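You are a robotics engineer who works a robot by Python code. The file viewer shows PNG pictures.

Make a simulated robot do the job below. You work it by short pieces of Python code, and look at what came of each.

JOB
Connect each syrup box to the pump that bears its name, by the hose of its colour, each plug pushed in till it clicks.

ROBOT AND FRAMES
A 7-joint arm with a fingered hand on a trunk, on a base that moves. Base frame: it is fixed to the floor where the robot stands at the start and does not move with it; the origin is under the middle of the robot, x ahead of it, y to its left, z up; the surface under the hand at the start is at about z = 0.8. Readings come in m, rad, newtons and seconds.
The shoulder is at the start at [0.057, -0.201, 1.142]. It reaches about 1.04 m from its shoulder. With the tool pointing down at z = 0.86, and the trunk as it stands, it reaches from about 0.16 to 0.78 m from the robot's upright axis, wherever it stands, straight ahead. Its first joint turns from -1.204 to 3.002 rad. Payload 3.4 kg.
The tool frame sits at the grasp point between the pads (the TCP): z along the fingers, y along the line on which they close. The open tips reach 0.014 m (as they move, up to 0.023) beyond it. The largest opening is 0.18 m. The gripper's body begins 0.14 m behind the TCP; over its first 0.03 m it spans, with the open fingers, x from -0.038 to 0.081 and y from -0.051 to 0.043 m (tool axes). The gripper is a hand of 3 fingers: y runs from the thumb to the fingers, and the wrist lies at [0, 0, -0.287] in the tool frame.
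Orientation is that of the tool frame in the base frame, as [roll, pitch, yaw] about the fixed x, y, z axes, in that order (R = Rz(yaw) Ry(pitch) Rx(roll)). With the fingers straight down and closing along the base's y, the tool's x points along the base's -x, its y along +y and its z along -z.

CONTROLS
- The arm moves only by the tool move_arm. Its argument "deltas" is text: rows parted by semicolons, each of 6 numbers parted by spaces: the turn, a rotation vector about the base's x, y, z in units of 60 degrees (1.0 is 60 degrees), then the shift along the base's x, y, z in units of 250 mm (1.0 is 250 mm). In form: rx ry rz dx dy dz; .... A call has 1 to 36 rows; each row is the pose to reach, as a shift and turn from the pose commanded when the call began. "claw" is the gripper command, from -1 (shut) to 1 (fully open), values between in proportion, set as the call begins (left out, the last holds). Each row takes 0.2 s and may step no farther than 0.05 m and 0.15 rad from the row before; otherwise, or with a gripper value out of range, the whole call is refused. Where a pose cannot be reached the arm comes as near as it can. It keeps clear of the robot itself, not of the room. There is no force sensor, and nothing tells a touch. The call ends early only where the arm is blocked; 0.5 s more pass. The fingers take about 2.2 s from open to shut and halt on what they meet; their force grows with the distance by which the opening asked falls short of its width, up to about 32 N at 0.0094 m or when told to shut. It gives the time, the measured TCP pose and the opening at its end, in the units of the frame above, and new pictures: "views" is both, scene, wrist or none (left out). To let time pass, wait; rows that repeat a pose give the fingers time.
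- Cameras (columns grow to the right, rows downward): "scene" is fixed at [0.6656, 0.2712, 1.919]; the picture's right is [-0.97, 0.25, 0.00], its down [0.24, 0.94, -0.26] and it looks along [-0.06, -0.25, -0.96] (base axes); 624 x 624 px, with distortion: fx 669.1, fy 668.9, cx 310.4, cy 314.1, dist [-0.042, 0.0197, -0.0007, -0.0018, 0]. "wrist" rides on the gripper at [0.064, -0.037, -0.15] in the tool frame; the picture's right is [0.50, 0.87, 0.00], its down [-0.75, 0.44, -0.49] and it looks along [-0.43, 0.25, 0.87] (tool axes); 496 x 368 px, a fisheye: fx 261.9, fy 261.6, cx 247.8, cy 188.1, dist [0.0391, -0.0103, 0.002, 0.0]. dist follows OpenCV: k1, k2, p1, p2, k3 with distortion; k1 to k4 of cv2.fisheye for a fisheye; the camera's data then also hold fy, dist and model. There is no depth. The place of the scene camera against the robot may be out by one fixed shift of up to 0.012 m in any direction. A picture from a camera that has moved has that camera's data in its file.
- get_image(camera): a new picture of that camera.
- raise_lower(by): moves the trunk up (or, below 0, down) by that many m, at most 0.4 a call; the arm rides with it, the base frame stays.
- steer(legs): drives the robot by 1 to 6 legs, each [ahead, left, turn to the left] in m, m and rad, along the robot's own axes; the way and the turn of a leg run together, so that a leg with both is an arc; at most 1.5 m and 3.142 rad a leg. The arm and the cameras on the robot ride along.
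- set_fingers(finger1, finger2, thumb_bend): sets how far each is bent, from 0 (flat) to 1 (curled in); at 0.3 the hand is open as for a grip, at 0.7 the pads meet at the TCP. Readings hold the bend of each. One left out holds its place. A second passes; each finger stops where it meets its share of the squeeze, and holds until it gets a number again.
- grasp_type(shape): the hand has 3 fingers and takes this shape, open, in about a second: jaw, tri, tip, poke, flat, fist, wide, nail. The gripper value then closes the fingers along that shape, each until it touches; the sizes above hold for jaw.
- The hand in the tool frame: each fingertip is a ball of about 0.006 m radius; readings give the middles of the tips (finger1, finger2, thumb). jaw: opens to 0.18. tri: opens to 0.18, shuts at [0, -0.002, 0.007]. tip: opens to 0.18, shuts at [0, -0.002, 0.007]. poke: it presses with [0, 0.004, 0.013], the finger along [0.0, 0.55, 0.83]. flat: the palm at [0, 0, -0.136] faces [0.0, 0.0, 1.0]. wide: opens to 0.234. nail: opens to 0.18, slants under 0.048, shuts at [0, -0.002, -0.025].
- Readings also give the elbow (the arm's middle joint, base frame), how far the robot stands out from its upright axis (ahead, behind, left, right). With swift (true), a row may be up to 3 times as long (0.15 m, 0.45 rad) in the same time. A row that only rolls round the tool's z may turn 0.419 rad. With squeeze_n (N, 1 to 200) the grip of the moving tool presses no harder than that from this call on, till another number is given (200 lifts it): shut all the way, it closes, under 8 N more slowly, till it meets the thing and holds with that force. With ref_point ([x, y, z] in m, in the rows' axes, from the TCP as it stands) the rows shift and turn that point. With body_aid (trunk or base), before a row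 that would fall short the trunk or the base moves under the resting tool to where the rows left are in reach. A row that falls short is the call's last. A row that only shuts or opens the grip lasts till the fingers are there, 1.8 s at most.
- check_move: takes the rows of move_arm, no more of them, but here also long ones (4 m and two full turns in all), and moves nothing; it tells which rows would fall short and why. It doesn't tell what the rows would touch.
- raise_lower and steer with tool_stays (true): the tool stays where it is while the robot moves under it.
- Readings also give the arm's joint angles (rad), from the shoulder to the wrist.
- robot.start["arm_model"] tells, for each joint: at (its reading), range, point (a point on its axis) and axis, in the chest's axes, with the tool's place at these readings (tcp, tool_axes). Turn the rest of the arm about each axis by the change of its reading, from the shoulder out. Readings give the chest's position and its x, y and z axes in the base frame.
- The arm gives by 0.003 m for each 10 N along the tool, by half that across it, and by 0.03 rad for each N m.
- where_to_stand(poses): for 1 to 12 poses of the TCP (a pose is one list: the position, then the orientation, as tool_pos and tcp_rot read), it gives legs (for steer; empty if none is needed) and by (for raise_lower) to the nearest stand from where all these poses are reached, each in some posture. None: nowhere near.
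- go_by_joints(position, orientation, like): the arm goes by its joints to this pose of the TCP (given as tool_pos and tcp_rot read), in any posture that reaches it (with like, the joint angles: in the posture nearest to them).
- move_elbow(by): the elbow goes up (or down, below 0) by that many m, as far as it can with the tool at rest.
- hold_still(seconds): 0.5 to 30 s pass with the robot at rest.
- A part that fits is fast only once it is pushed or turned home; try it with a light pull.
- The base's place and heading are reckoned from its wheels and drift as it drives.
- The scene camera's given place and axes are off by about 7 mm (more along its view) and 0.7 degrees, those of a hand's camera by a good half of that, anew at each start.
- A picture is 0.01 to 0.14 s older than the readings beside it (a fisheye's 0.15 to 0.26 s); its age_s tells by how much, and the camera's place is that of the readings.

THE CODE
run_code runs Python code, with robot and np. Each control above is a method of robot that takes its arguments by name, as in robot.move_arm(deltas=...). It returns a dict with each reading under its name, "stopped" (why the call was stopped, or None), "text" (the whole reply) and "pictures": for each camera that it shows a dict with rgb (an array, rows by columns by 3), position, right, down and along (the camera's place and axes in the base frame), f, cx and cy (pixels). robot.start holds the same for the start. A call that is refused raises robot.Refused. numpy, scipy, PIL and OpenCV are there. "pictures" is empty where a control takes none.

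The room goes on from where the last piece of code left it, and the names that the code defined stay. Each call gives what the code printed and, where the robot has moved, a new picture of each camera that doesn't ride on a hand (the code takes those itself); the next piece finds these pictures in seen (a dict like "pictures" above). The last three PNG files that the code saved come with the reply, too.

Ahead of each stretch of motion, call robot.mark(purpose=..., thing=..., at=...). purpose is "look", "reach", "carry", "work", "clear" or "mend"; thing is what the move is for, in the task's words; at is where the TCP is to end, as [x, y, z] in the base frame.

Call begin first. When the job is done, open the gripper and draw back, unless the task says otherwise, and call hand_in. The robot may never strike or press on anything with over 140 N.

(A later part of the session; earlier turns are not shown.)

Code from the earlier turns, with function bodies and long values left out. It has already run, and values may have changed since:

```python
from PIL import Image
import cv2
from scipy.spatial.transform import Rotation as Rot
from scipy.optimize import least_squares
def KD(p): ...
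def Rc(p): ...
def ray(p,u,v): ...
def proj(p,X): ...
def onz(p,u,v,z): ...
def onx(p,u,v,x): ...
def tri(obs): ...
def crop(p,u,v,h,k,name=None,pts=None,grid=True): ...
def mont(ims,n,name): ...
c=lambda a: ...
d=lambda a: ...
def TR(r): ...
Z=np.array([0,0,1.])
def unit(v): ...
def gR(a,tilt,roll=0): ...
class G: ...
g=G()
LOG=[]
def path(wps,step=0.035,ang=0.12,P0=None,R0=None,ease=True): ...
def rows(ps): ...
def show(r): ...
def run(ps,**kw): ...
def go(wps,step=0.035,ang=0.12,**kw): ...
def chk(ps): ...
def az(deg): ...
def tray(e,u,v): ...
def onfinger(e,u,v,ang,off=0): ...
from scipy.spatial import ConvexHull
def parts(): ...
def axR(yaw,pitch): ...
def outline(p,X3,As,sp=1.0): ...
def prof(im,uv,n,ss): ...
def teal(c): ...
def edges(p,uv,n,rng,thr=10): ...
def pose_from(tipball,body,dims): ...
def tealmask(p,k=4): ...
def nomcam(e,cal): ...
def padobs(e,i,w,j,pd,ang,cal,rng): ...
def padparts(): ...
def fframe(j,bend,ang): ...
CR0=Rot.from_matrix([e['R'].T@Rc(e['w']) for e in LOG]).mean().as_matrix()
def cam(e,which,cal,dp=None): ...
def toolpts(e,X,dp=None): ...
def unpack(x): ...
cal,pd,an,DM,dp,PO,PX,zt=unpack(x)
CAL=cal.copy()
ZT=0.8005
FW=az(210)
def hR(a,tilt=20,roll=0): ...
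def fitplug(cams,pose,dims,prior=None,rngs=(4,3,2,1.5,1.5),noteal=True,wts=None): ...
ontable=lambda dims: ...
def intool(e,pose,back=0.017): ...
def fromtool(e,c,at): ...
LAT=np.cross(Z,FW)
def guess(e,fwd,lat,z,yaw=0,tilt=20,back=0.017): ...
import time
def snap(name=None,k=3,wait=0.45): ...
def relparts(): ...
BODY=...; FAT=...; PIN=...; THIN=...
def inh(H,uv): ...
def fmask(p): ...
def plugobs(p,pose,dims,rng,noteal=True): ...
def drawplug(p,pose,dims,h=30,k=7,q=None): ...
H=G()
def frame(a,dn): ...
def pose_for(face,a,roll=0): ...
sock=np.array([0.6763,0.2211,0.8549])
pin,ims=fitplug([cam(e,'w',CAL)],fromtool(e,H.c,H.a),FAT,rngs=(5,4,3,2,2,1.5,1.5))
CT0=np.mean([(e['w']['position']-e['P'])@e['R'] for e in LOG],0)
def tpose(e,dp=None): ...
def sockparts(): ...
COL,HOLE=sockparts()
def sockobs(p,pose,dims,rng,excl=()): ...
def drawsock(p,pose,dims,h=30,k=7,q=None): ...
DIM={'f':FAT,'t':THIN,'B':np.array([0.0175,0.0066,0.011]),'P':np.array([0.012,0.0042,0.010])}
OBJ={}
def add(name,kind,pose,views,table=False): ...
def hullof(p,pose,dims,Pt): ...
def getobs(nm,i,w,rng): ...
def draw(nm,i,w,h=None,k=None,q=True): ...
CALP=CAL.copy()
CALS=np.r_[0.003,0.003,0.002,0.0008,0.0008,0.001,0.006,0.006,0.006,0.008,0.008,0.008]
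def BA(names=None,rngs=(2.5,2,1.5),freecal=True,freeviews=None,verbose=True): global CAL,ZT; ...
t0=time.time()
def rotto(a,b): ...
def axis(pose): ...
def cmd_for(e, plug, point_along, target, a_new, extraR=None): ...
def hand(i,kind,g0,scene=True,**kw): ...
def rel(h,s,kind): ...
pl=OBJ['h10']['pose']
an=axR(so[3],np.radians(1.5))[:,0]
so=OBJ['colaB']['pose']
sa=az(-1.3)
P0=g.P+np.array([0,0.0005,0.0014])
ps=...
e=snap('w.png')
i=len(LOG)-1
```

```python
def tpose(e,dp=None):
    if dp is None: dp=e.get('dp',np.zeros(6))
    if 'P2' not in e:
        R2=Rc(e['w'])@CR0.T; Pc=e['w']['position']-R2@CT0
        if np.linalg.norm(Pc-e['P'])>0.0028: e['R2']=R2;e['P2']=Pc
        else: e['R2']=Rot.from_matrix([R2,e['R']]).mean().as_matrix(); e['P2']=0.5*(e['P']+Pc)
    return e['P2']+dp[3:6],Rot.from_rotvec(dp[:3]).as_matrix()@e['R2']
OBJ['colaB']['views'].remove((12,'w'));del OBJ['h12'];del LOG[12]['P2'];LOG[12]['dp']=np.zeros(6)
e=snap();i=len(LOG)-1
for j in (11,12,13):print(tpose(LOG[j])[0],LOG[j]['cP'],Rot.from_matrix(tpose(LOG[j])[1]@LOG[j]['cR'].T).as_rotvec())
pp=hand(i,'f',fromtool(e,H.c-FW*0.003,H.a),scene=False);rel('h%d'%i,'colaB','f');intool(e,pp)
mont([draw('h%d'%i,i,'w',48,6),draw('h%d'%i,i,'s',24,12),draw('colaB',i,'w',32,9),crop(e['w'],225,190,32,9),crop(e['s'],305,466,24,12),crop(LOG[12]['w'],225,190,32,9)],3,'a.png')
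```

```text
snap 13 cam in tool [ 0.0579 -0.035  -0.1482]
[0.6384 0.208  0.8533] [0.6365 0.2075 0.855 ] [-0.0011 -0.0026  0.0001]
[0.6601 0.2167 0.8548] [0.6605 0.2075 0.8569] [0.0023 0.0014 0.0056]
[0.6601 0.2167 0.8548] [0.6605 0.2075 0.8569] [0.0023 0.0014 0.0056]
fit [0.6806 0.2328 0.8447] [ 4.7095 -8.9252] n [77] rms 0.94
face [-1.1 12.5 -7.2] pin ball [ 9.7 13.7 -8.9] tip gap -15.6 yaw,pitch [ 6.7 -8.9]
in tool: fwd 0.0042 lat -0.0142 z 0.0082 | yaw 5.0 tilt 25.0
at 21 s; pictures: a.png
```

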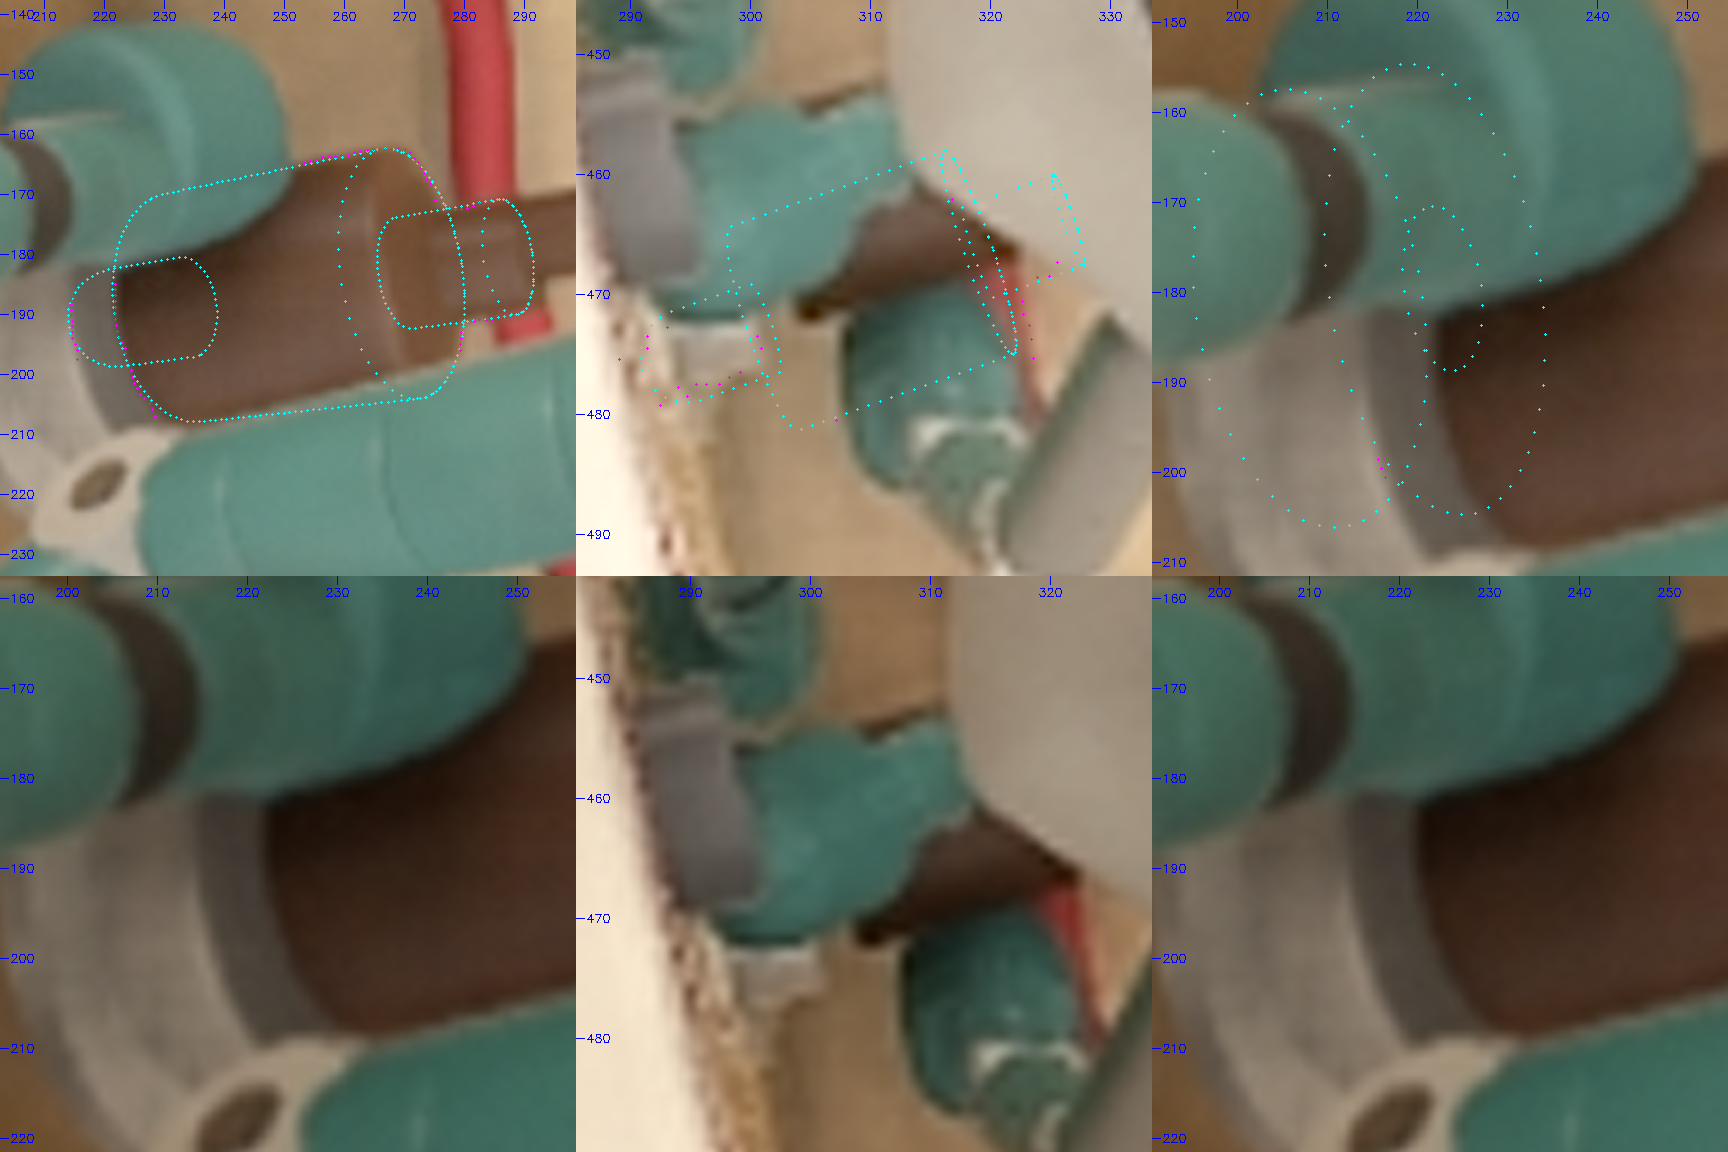

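```python
print(g.last['text'])
w=robot.get_image(camera='wrist');print(w['text'],w['taken'],{k:v for k,v in w['pictures']['wrist'].items() if k!='rgb'})
for j in (11,12,13):print({k:v for k,v in LOG[j]['w'].items() if k in('position','along','age_s')})
ims=[draw('rt',11,'w',q=False),draw('rt',13,'w',q=False),draw('rt',13,'s',q=False)]
mont(ims,3,'a.png')
A=LOG[11]['s']['rgb'].astype(int);B=LOG[13]['s']['rgb'].astype(int)
Image.fromarray(np.clip(128+(A-B),0,255).astype(np.uint8)).resize((1248,1248)).save('b.png')
```

```text
time: 21.1
tool_pos: [0.6566, 0.2108, 0.8563]
tcp_rot: [-2.955, 0.212, -2.411]
grip_width: 0.0719
shape: fingers
bend: [1.0, 0.61, 0.68]
fingertips: [[-0.0386, -0.0219, -0.0692], [-0.0155, 0.0227, 0.0122], [0.0002, -0.0113, 0.007]]
joint angles: [1.796, -0.115, -1.77, 1.347, 1.431, -1.361, -0.785]
elbow: [0.4349, -0.1257, 1.1742]
joints allow a turn about the tool's z of: [3.84, -2.094]
trunk travel left (down, up): [-0.25, 0.292]
robot x, y, heading: [-0.0001, 0.0012, 0.003]
stands out: [0.69, 0.255, 0.278, 0.269]
chest position: [0.0404, -0.0022, 1.1451]
chest axes: [[0.9921, 0.0004, -0.1254], [-0.0002, 1.0, 0.0019], [0.1254, -0.0019, 0.9921]]
taken  {'position': array([0.5952, 0.1465, 0.9928]), 'right': array([-0.907 ,  0.3304, -0.261 ]), 'down': array([0.1401, 0.8214, 0.553 ]), 'along': array([ 0.3971,  0.4649, -0.7913]), 'f': 261.9, 'cx': 247.8, 'cy': 188.1, 'fy': 261.6, 'dist': array([ 0.0391, -0.0103,  0.002 ,  0.    ]), 'model': 'fisheye', 'age_s': 0.251}
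{'position': array([0.5728, 0.1393, 0.9913]), 'along': array([ 0.4027,  0.459 , -0.7919]), 'age_s': 0.23}
{'position': array([0.5952, 0.1465, 0.9928]), 'along': array([ 0.3971,  0.4649, -0.7913]), 'age_s': 0.251}
{'position': array([0.5952, 0.1465, 0.9928]), 'along': array([ 0.3971,  0.4649, -0.7913]), 'age_s': 0.251}
at 21 s; pictures: a.png, b.png
```

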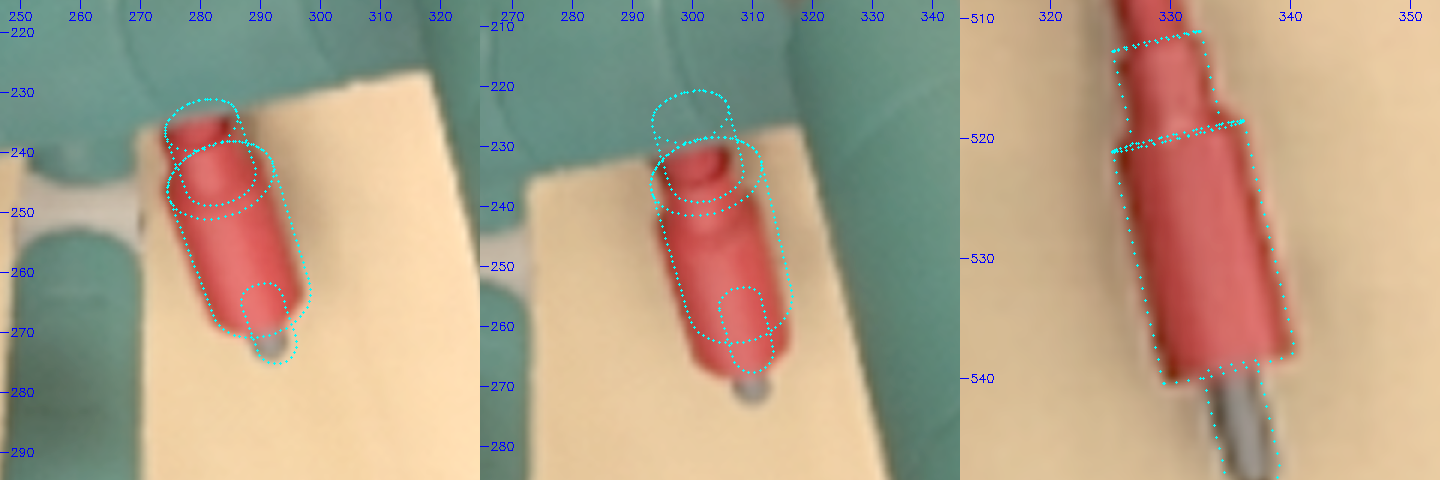

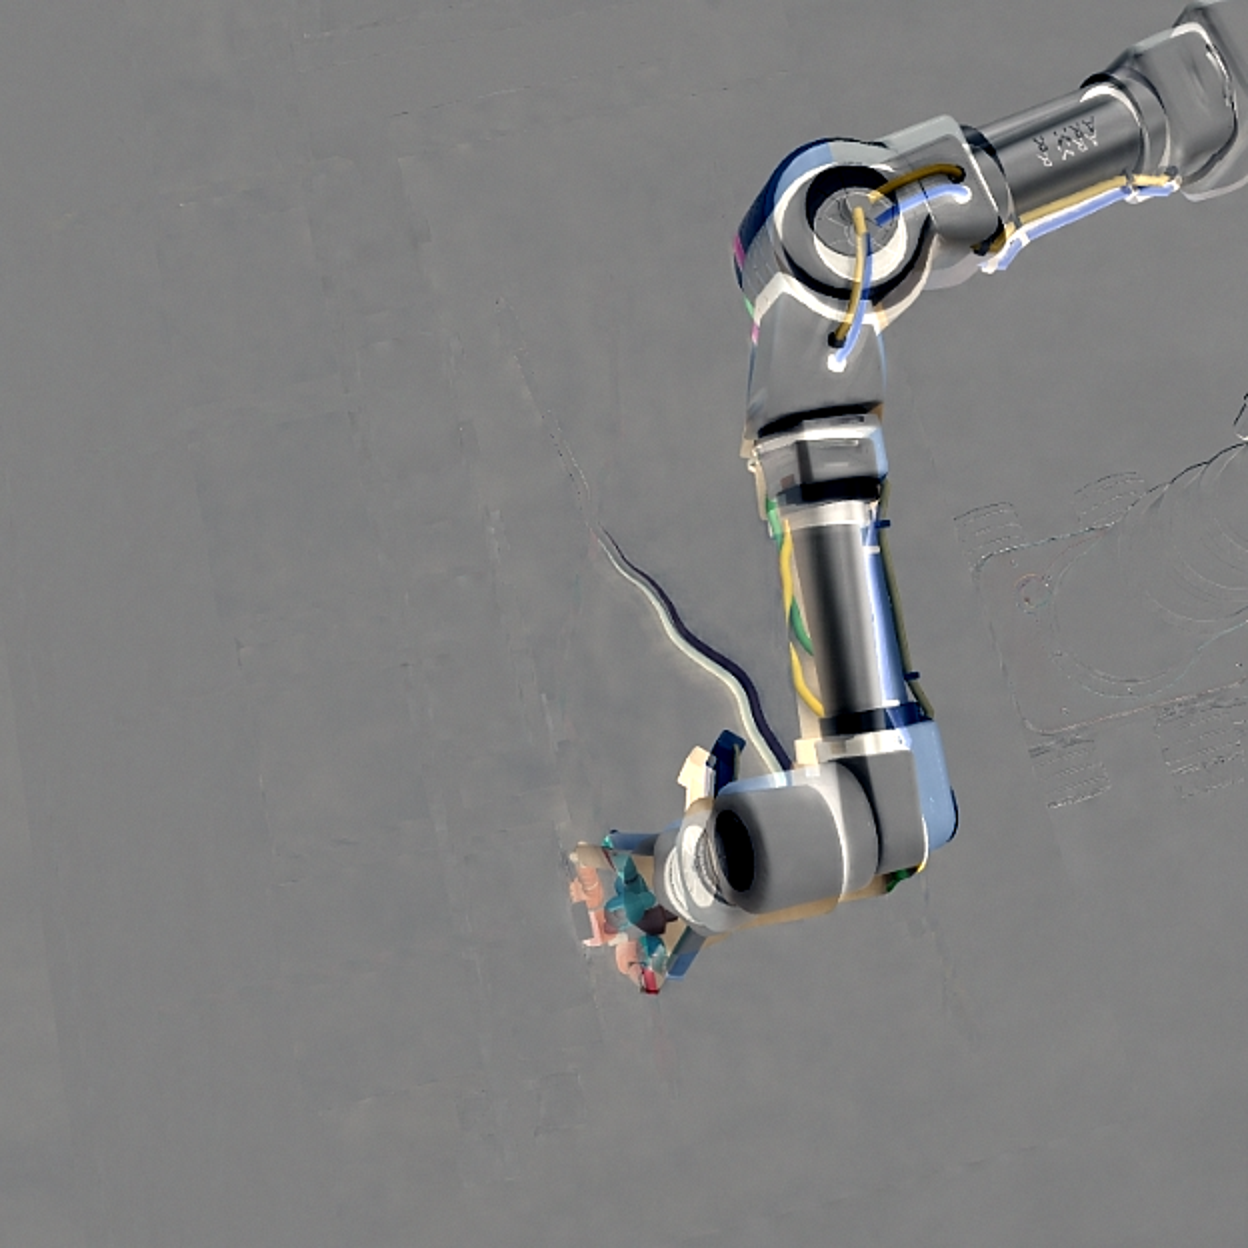

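```python
r=robot.hold_still(seconds=0.5);g.last=r;show(r)
e=snap('w.png');i=len(LOG)-1
print(tpose(e)[0])
mont([draw('rt',i,'w',32,9,q=False),crop(e['w'],225,190,32,9),crop(e['s'],305,466,24,12)],3,'a.png')
```

```text
t 21.8 P [0.6596 0.215  0.8549] err mm [-0.8748  7.5239 -1.9872] rot err [0.008  0.0036 0.0058] stop None 
  bend [1.0, 0.64, 0.67] tips [[-0.0386, -0.0219, -0.0692], [-0.0101, 0.0192, 0.0109], [0.0003, -0.0164, 0.0092]] w 0.0722 
  q [1.792, -0.117, -1.766, 1.34, 1.433, -1.358, -0.789] elbow [0.4336, -0.1259, 1.1771]
snap 14 cam in tool [ 0.0628 -0.0376 -0.15  ]
[0.6602 0.2151 0.8546]
at 22 s; pictures: scene, w.png, a.png
```

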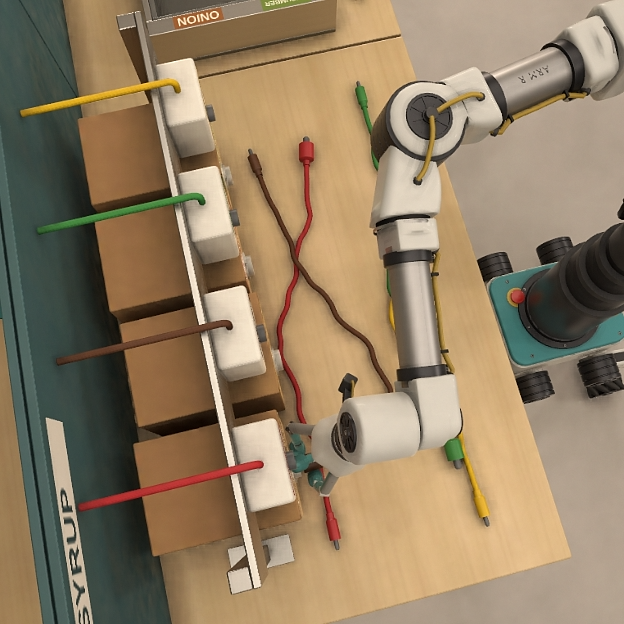

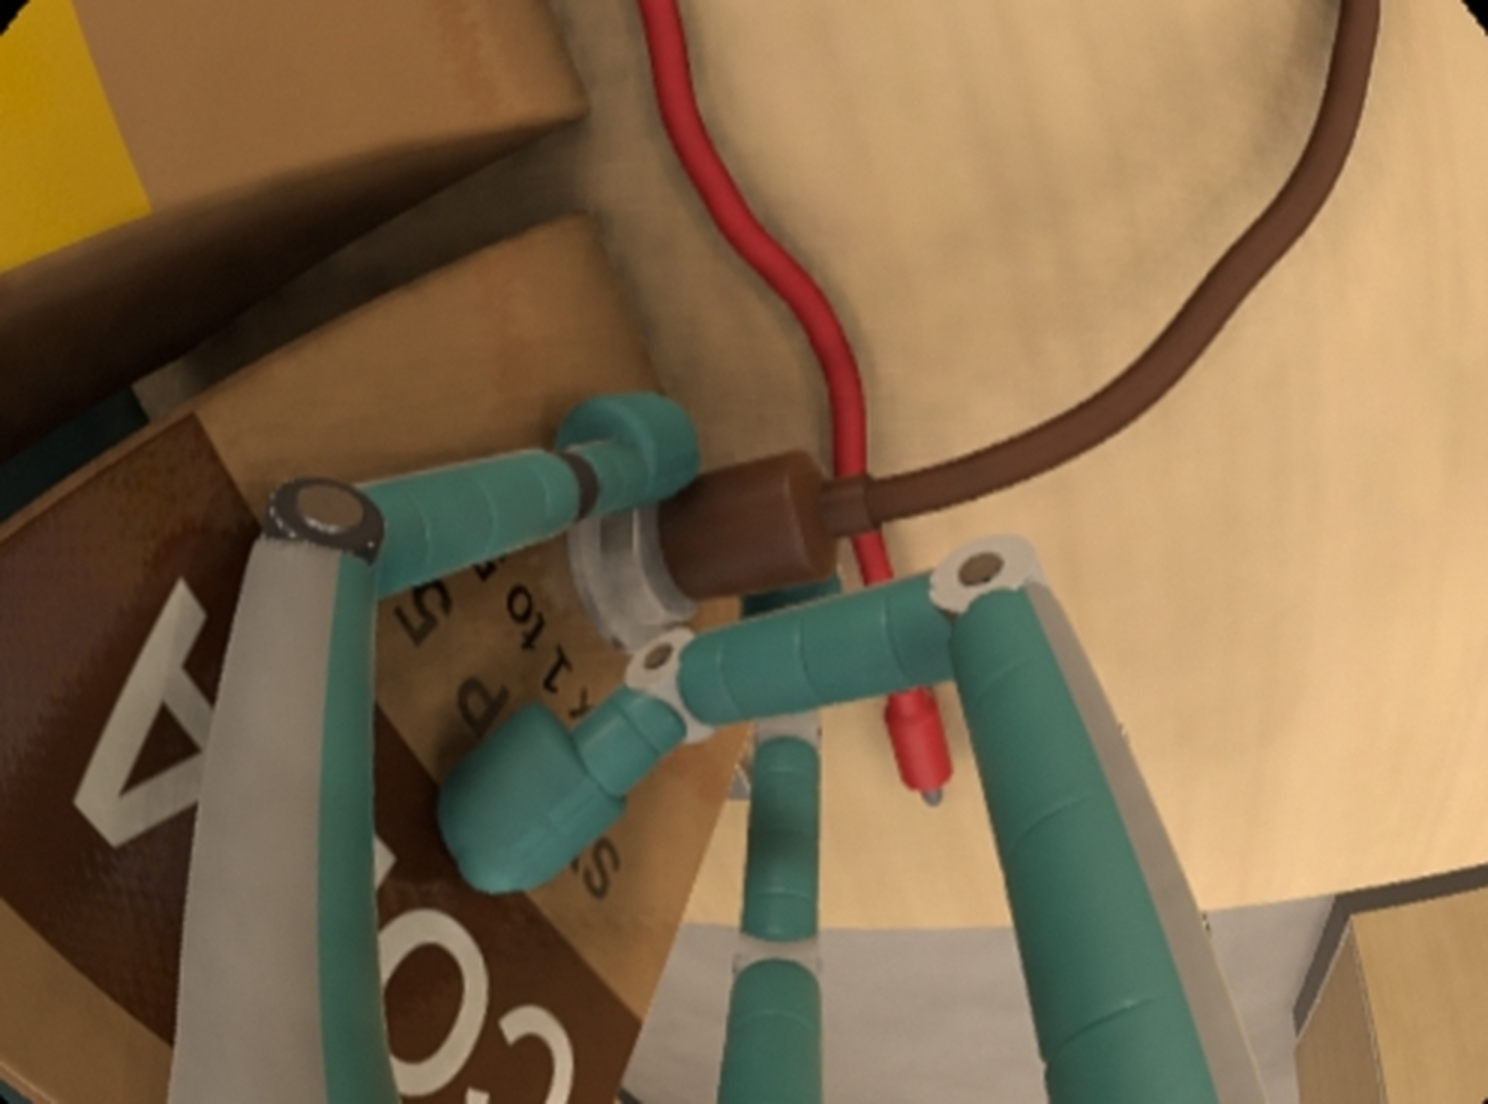

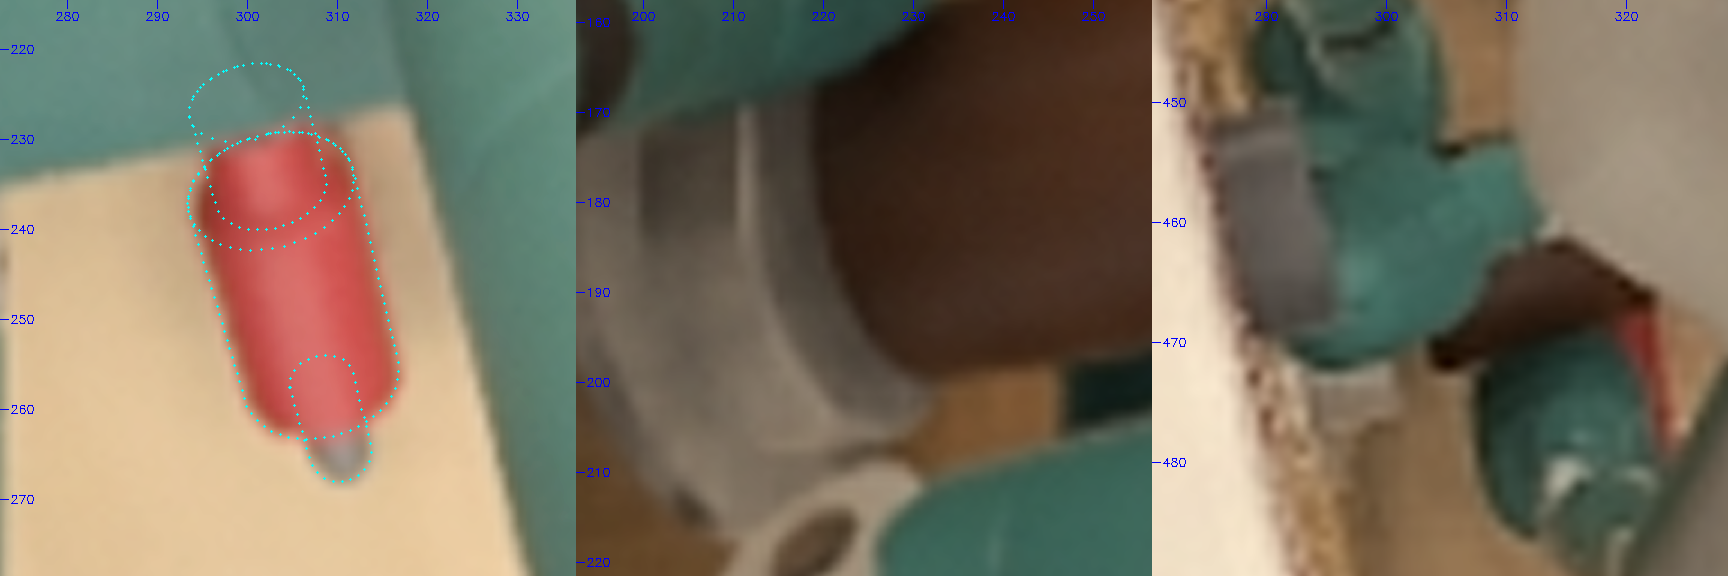

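```python
def gapfit(i,s,kind,g0=0.003,show=True):
    # plug held on the socket's axis: fit depth only, with the view's pose refined on the socket
    e=LOG[i];so=OBJ[s]['pose'];sd=DIM[OBJ[s]['kind']];D=DIM[kind];sa=axis(so)
    x=np.array([g0,0,0,0.])
    for rng in (4,3,2,1.5,1.5):
        p=cam(e,'w',CAL,np.r_[0,0,0,x[1:]]);pl=np.r_[so[:3]-sa*x[0],so[3:]]
        A,n,q=plugobs(p,pl,D,rng);k=(A[:,0,3]==0)&(A[:,1,2]==0)&(A[:,2,2]==0);A,n,q=A[k],n[k],q[k]
        A2,n2,q2=sockobs(p,so,sd,min(rng,2),[hullof(p,pl,D,BODY)])
        def res(x):
            p=cam(e,'w',CAL,np.r_[0,0,0,x[1:]])
            o=[((proj(p,(A@D)@axR(*so[3:]).T+so[:3]-sa*x[0])-q)*n).sum(1)/0.6,x[1:]/0.001]
            if len(A2)>1:o.append(((proj(p,(A2@sd)@axR(*so[3:]).T+so[:3])-q2)*n2).sum(1)/0.6)
            return np.concatenate(o)
        x=least_squares(res,x,x_scale=0.001,loss='cauchy').x
    p=cam(e,'w',CAL,np.r_[0,0,0,x[1:]]);pl=np.r_[so[:3]-sa*x[0],so[3:]]
    print('gap mm %.1f'%(x[0]*1000),'view shift',(x[1:]*1000).round(1),len(A),len(A2))
    e['pl']=pl
    o=crop(p,*np.round(proj(p,pl[:3]-sa*0.008)),44,7);o=np.ascontiguousarray(np.clip((o/255.)**0.7*290,0,255).astype(np.uint8));cc=np.round(proj(p,pl[:3]-sa*0.008))
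    pts=np.vstack([proj(p,(outline(p,(BODY@D)@axR(*so[3:]).T+pl[:3],BODY)[0]@D)@axR(*so[3:]).T+pl[:3]),proj(p,(COL[:48]@sd)@axR(*so[3:]).T+so[:3])])
    for a in (pts-(cc-44)+0.5)*7-0.5:cv2.circle(o,(int(round(a[0])),int(round(a[1]))),1,(0,255,255),-1)
    return x[0],o
def tipsrel(e,pl):
    T=(toolpts(e,e['tips'])-pl[:3])@axR(*pl[3:]);print('tips in plug frame mm',(T*1000).round(1).tolist(),'radial',(np.hypot(T[:,1],T[:,2])*1000).round(1))
OBJ['colaB']['pose'][3]=np.radians(-1.3)
g1,o1=gapfit(14,'colaB','f');tipsrel(LOG[14],LOG[14]['pl'])
P0=g.P.copy()
r=run([(P0+[-0.003,0.004,-0.0005],g.R),(P0+[-0.006,0.0055,-0.001],g.R),(P0+[-0.009,0.0055,-0.001],g.R)])
e=snap();i=len(LOG)-1
g2,o2=gapfit(i,'colaB','f');tipsrel(e,e['pl'])
mont([o1,o2,crop(e['s'],305,466,22,14)],3,'a.png')
```

```text
gap mm 3.4 view shift [ 1.5  1.7 -0.5] 108 43
tips in plug frame mm [[5.4, 3.0, 81.3], [-19.7, 15.5, -8.9], [-4.7, -18.0, -3.3]] radial [81.3 17.9 18.3]
t 22.9 P [0.6561 0.2121 0.8537] err mm [ 4.6252 -0.8761 -2.1872] rot err [ 0.0021 -0.0016 -0.0039] stop None 
  bend [1.0, 0.62, 0.68] tips [[-0.0386, -0.0219, -0.0692], [-0.0166, 0.02, 0.012], [0.0006, -0.0094, 0.0082]] w 0.0717 
  q [1.803, -0.117, -1.785, 1.363, 1.435, -1.353, -0.757] elbow [0.4335, -0.1282, 1.1827]
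snap 15 cam in tool [ 0.0639 -0.0373 -0.1501]
gap mm 3.3 view shift [-1.5 -0.3 -1.2] 74 17
tips in plug frame mm [[0.9, 0.1, 80.2], [-19.0, 17.3, -10.1], [-13.7, -16.1, -4.7]] radial [80.2 20.  16.8]
at 23 s; pictures: scene, a.png
```

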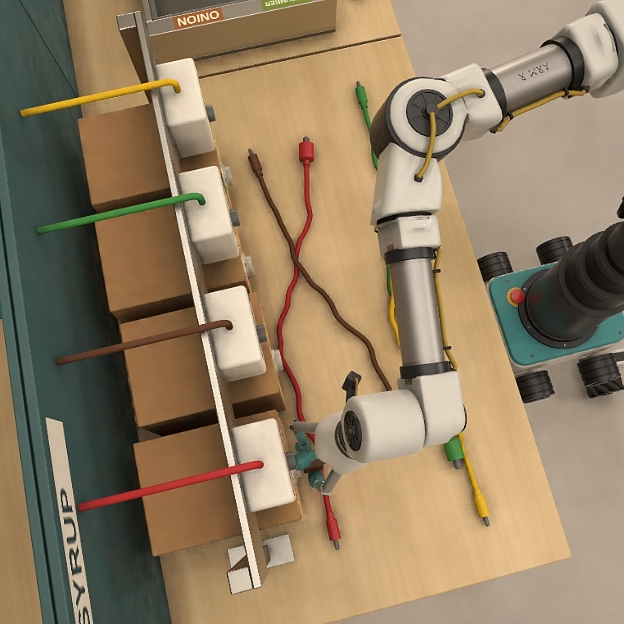

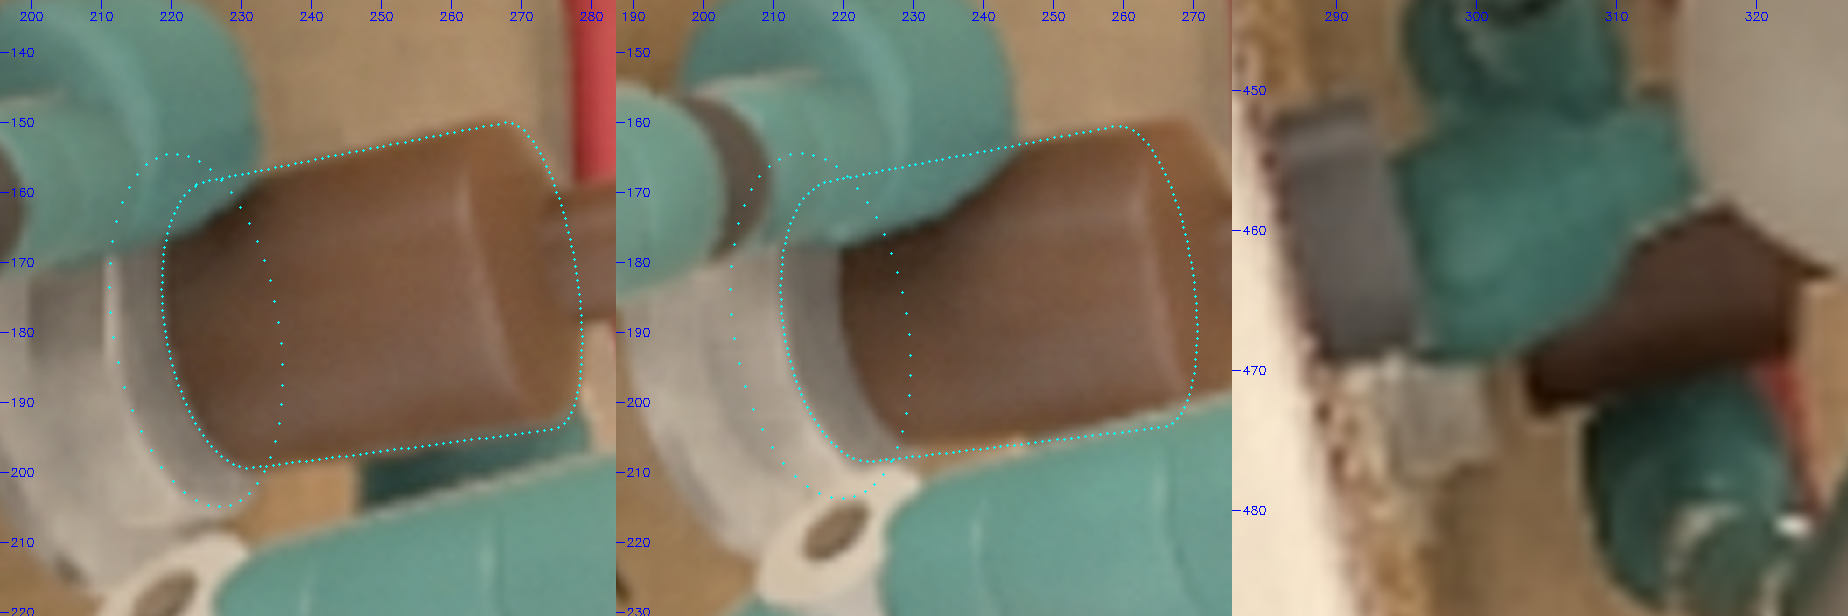

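```python
r=robot.hold_still(seconds=0.5);g.last=r;show(r)
e=snap();i=len(LOG)-1
g2,o2=gapfit(i,'colaB','f',0.005);tipsrel(e,e['pl'])
mont([o2,crop(e['w'],235,185,44,7),crop(e['s'],305,466,22,14)],3,'a.png')
```

```text
t 23.4 P [0.6559 0.212  0.8537] err mm [ 4.4252 -0.9761 -2.1872] rot err [ 0.0021 -0.0016 -0.0039] stop None 
  bend [1.0, 0.62, 0.68] tips [[-0.0386, -0.0219, -0.0692], [-0.0166, 0.02, 0.012], [0.0006, -0.0094, 0.0082]] w 0.0716 
  q [1.803, -0.117, -1.785, 1.363, 1.435, -1.353, -0.757] elbow [0.4335, -0.1282, 1.1827]
snap 16 cam in tool [ 0.0637 -0.0373 -0.1501]
gap mm 4.0 view shift [ 0.9 -1.3  0.6] 99 33
tips in plug frame mm [[1.6, 0.1, 80.2], [-18.4, 17.2, -10.0], [-13.1, -16.2, -4.7]] radial [80.2 19.9 16.9]
at 23 s; pictures: scene, a.png
```

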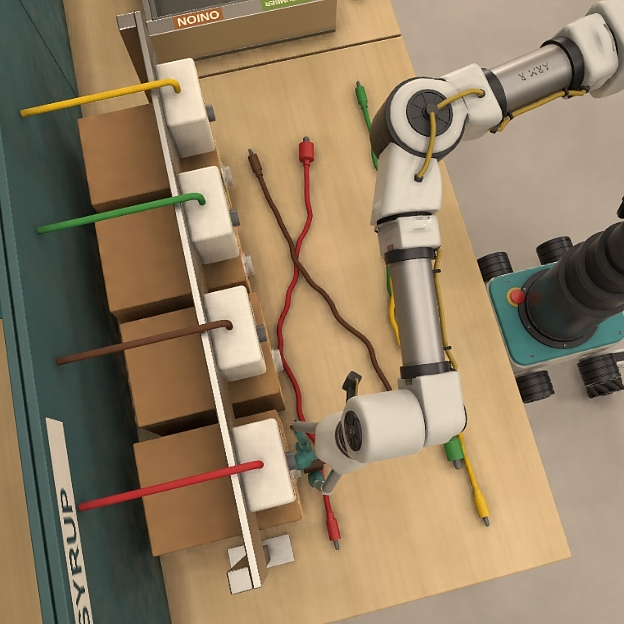

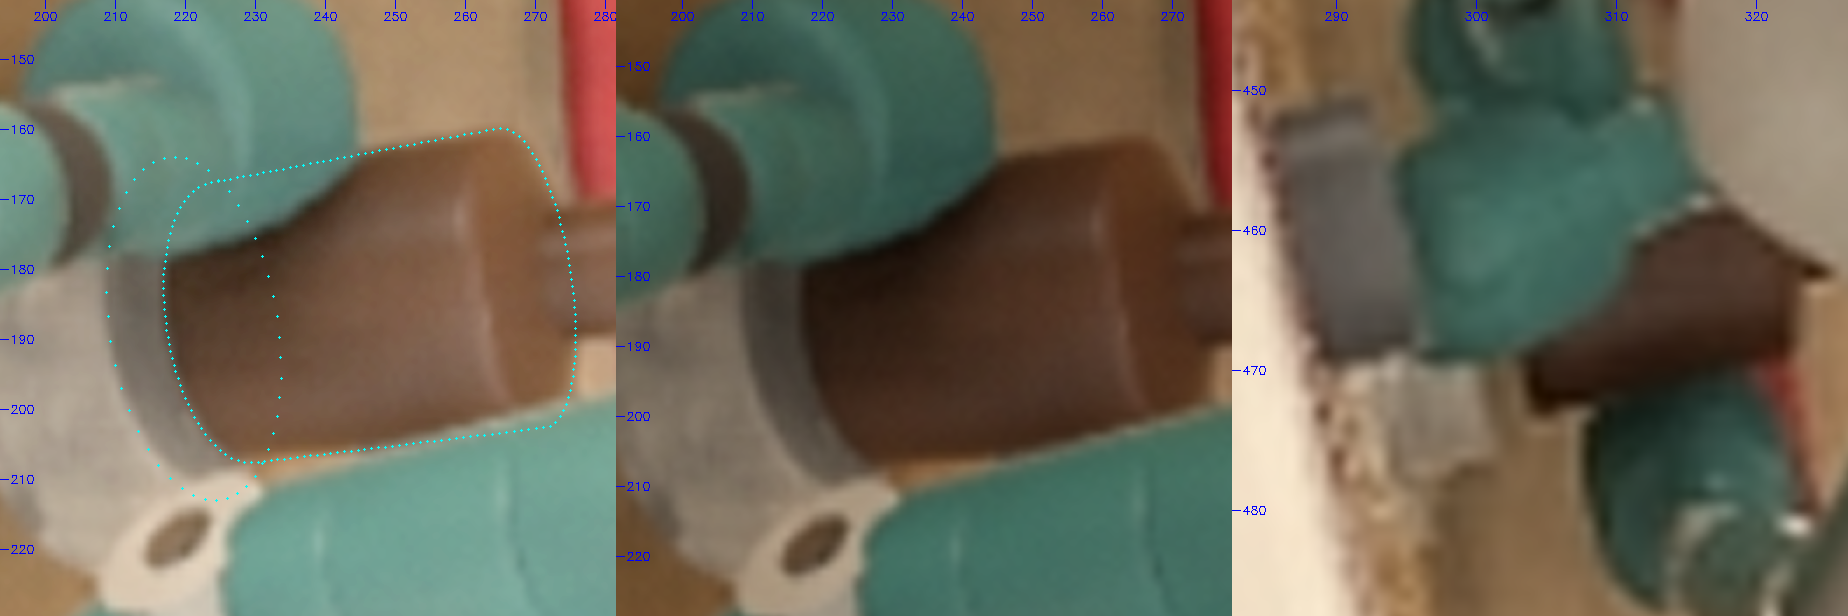

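```python
P0=g.P.copy()
r=run([(P0+[-0.003,-0.001,0],g.R),(P0+[-0.006,-0.002,0],g.R),(P0+[-0.006,-0.002,0],g.R),(P0+[-0.006,-0.002,0],g.R)])
e=snap();i=len(LOG)-1
g2,o2=gapfit(i,'colaB','f',0.006);tipsrel(e,e['pl'])
mont([o2,crop(e['w'],235,185,44,7),crop(e['s'],305,466,22,14)],3,'a.png')
```

```text
t 24.2 P [0.6514 0.2116 0.8525] err mm [ 5.9252  0.6239 -3.3872] rot err [ 0.0007 -0.0029 -0.0043] stop None 
  bend [1.0, 0.61, 0.68] tips [[-0.0386, -0.0219, -0.0692], [-0.0193, 0.0181, 0.012], [-0.0001, -0.0076, 0.007]] w 0.0711 
  q [1.805, -0.108, -1.784, 1.388, 1.431, -1.354, -0.742] elbow [0.4349, -0.1273, 1.18]
snap 17 cam in tool [ 0.0638 -0.0384 -0.1517]
gap mm 4.0 view shift [ 0.9 -1.8  1.5] 84 43
tips in plug frame mm [[-3.0, -0.7, 79.8], [-19.7, 16.7, -9.5], [-18.6, -15.3, -4.1]] radial [79.8 19.2 15.8]
at 24 s; pictures: scene, a.png
```

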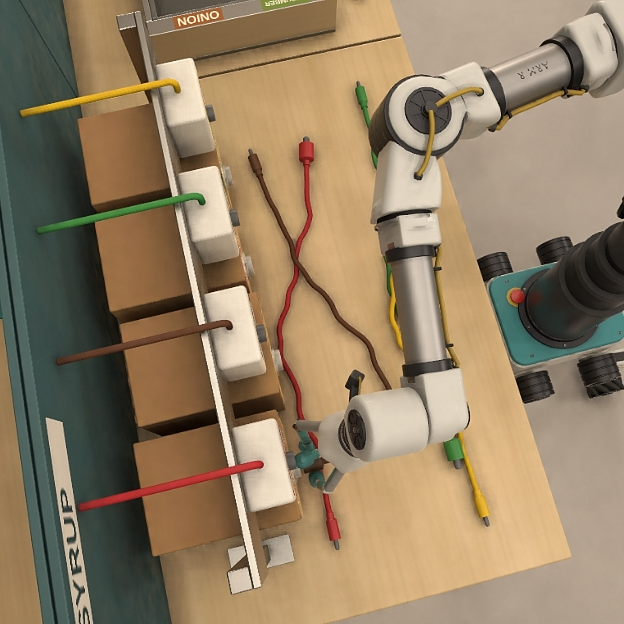

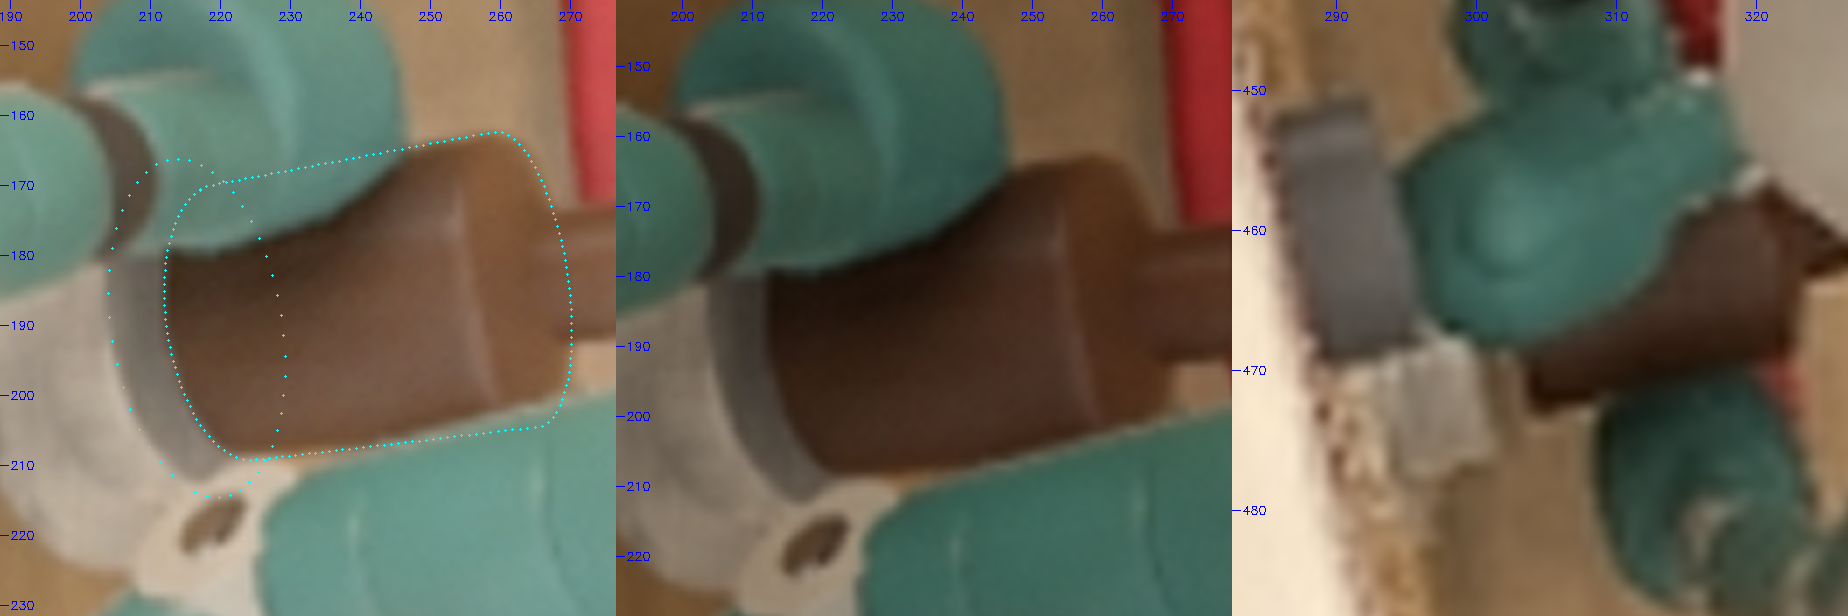

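```python
robot.mark(purpose='clear',thing='fat plug of the brown hose, in the COLA box',at=[0.58,0.20,0.97])
r=robot.set_fingers(finger2=0.54,thumb_bend=0.62);g.last=r;show(r)
r=go([(g.P+[-0.015,0.002,0.035],g.R),(np.array([0.58,0.20,0.97]),g.R)],step=0.025)
e=snap('w.png');i=len(LOG)-1
g2,o2=gapfit(i,'colaB','f',0.004)
mont([o2,crop(e['s'],305,466,22,14)],2,'a.png')
```

```text
t 25.2 P [0.6472 0.2122 0.8557] err mm [ 1.7252  1.2239 -0.1872] rot err [0.0016 0.0005 0.0013] stop None 
  bend [1.0, 0.54, 0.61] tips [[-0.0386, -0.0219, -0.0692], [-0.0362, 0.0216, 0.0082], [0.0005, -0.0251, 0.0069]] w 0.0703 
  q [1.806, -0.108, -1.78, 1.393, 1.435, -1.356, -0.74] elbow [0.4363, -0.1306, 1.1822]
t 27.3 P [0.5807 0.2006 0.9689] err mm [ 0.7  0.6 -1.1] rot err [0.0016 0.0005 0.0013] stop None 
  bend [1.0, 0.54, 0.61] tips [[-0.0386, -0.0219, -0.0692], [-0.0366, 0.0212, 0.0071], [0.0005, -0.0251, 0.0069]] w 0.0703 
  q [1.972, -0.024, -1.632, 1.63, 1.562, -1.511, -0.618] elbow [0.4288, -0.1579, 1.2489]
snap 18 cam in tool [ 0.0634 -0.037  -0.1492]
gap mm 6.4 view shift [-0. -1. -0.] 39 0
at 27 s; pictures: scene, w.png, a.png
```

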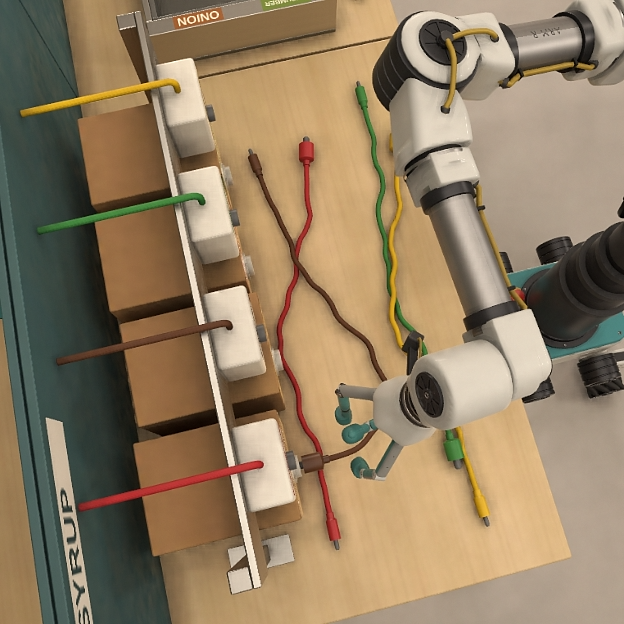

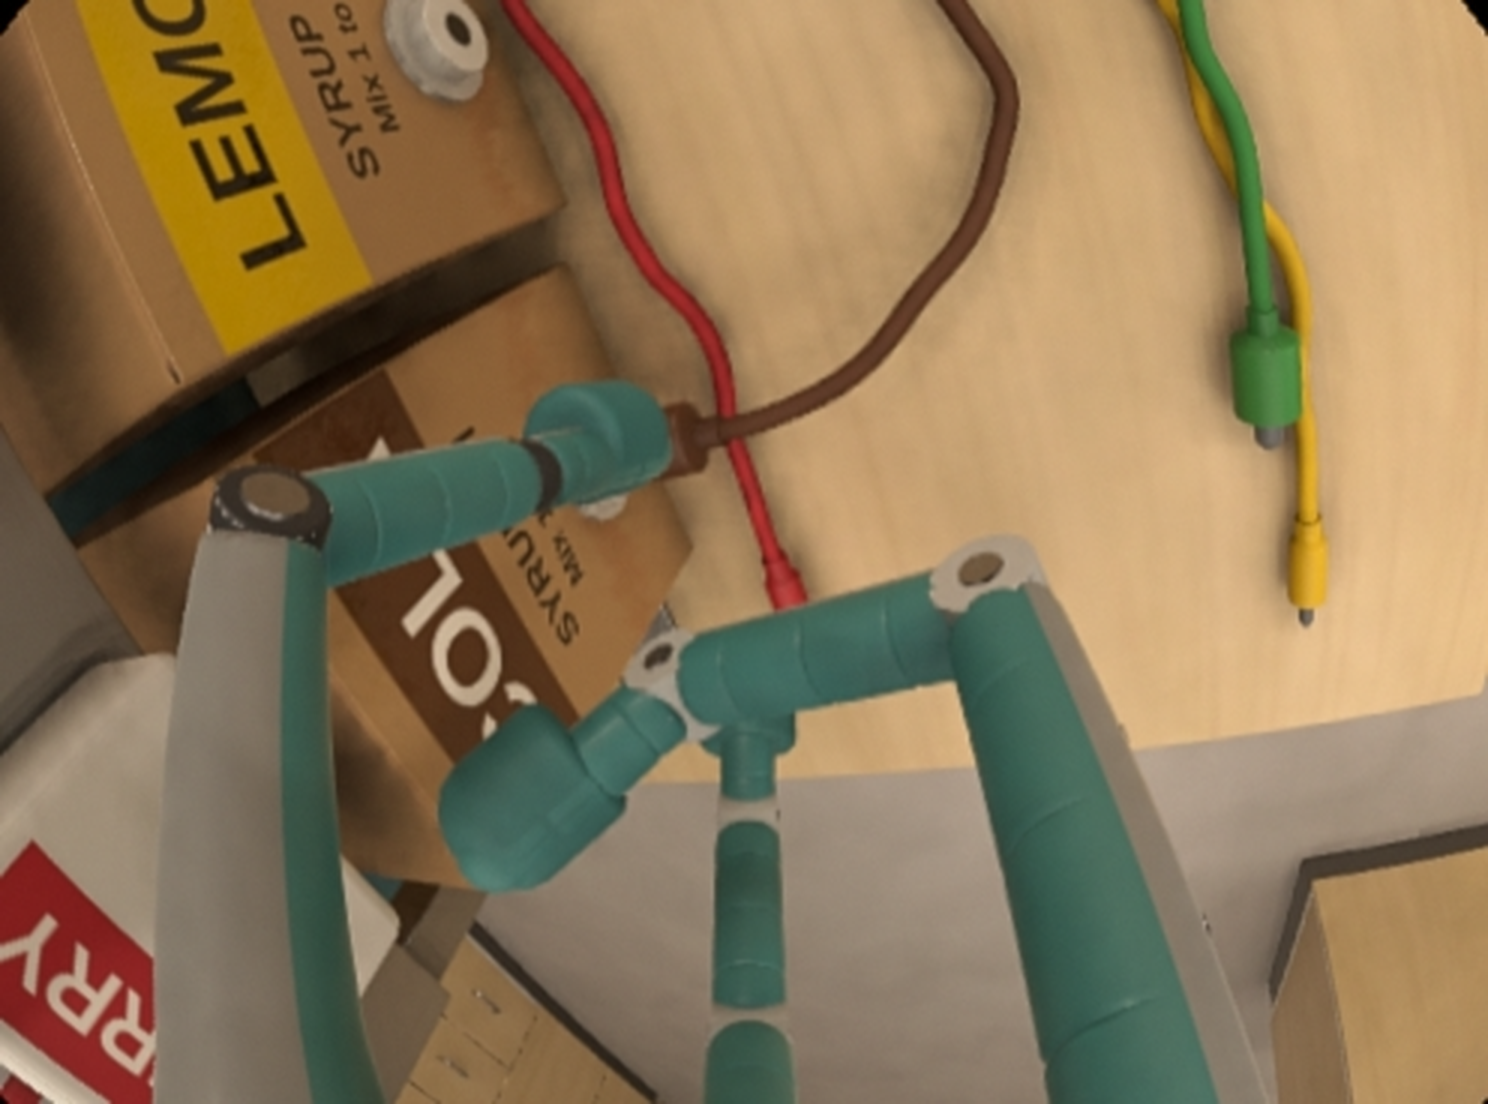

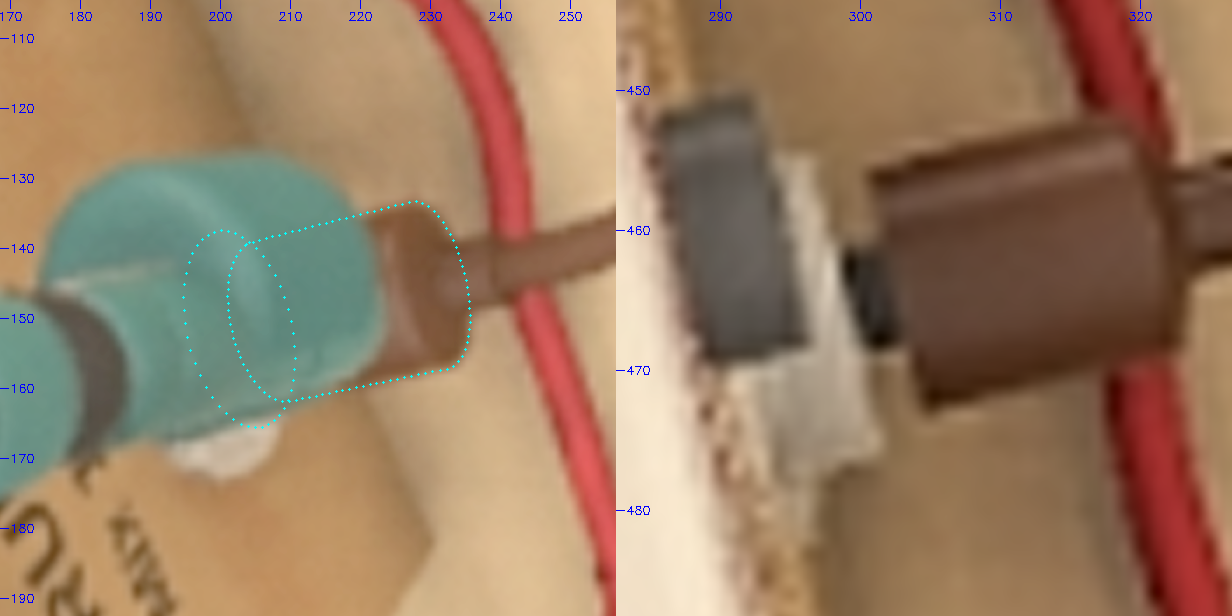

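```python
FW=az(90);LAT=np.cross(Z,FW);RZ=Rot.from_euler('z',90,degrees=True).as_matrix()
def hR(a,tilt=30,roll=0): return gR(a,tilt,roll)@RZ
PIN_F=FW*0.0105+Z*0.0075; PIN_T=FW*0.008+Z*0.0075; PIN_R=FW*0.0068+Z*0.0075
g.P=g.P+np.array([0.0012,0.0006,-0.0005])
add('bfin','f',np.r_[0.676,0.2204,0.8517,np.radians(-1),0],[(18,'s')])
OBJ['bfin']['prior']=lambda x:[(x[2]-0.8517)/0.0002,x[4]/0.005]
BA(['bfin'],freecal=False,freeviews=[])
Rg=hR(az(-1.3),30);tc=np.array([0.638,0.221,0.8535])-Rg@PIN_R
robot.mark(purpose='reach',thing='shoulder of the brown fat plug, to press it home',at=[float(v) for v in tc])
wp=[(tc+[-0.035,0,0.075],Rg)];chk(path(wp+[(tc,Rg)],ang=0.14))
r=go(wp,ang=0.14,claw=-0.467)
r=robot.set_fingers(thumb_bend=1.0);g.last=r;show(r)
e=snap('w.png')
```

```text
rms px 0.43218617987278335 77
bfin [0.6755 0.2207 0.8517] [-0.9 -0. ] sd [0.4 0.3 0.2] [0.7 0.3]
every row is in reach
fingertips at the last pose, as now bent (base frame): [[0.574, 0.185, 0.906], [0.65, 0.184, 0.86], [0.611, 0.222, 0.838]]
t 31.4 P [0.5943 0.2221 0.9307] err mm [ 0.9365  0.8813 -0.8952] rot err [-0.001   0.002  -0.0001] stop None 
  bend [0.6, 0.59, 0.59] tips [[0.0258, 0.0153, 0.0062], [-0.0272, 0.0153, 0.0068], [0.0005, -0.0303, 0.0065]] w 0.049 
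  q [1.827, -0.073, -1.672, 1.724, 1.18, -1.576, 1.84] elbow [0.4329, -0.1414, 1.1924]
t 32.7 P [0.5944 0.2217 0.9307] err mm [ 1.0365  0.4813 -0.8952] rot err [-0.001   0.002   0.0019] stop None 
  bend [0.6, 0.59, 1.0] tips [[0.0258, 0.0153, 0.0062], [-0.0272, 0.0153, 0.0068], [0.0002, 0.0475, -0.0334]] w 0.0426 
  q [1.827, -0.073, -1.672, 1.726, 1.18, -1.576, 1.838] elbow [0.4329, -0.1414, 1.1924]
snap 19 cam in tool [ 0.0636 -0.0369 -0.1496]
at 33 s; pictures: scene, w.png
```

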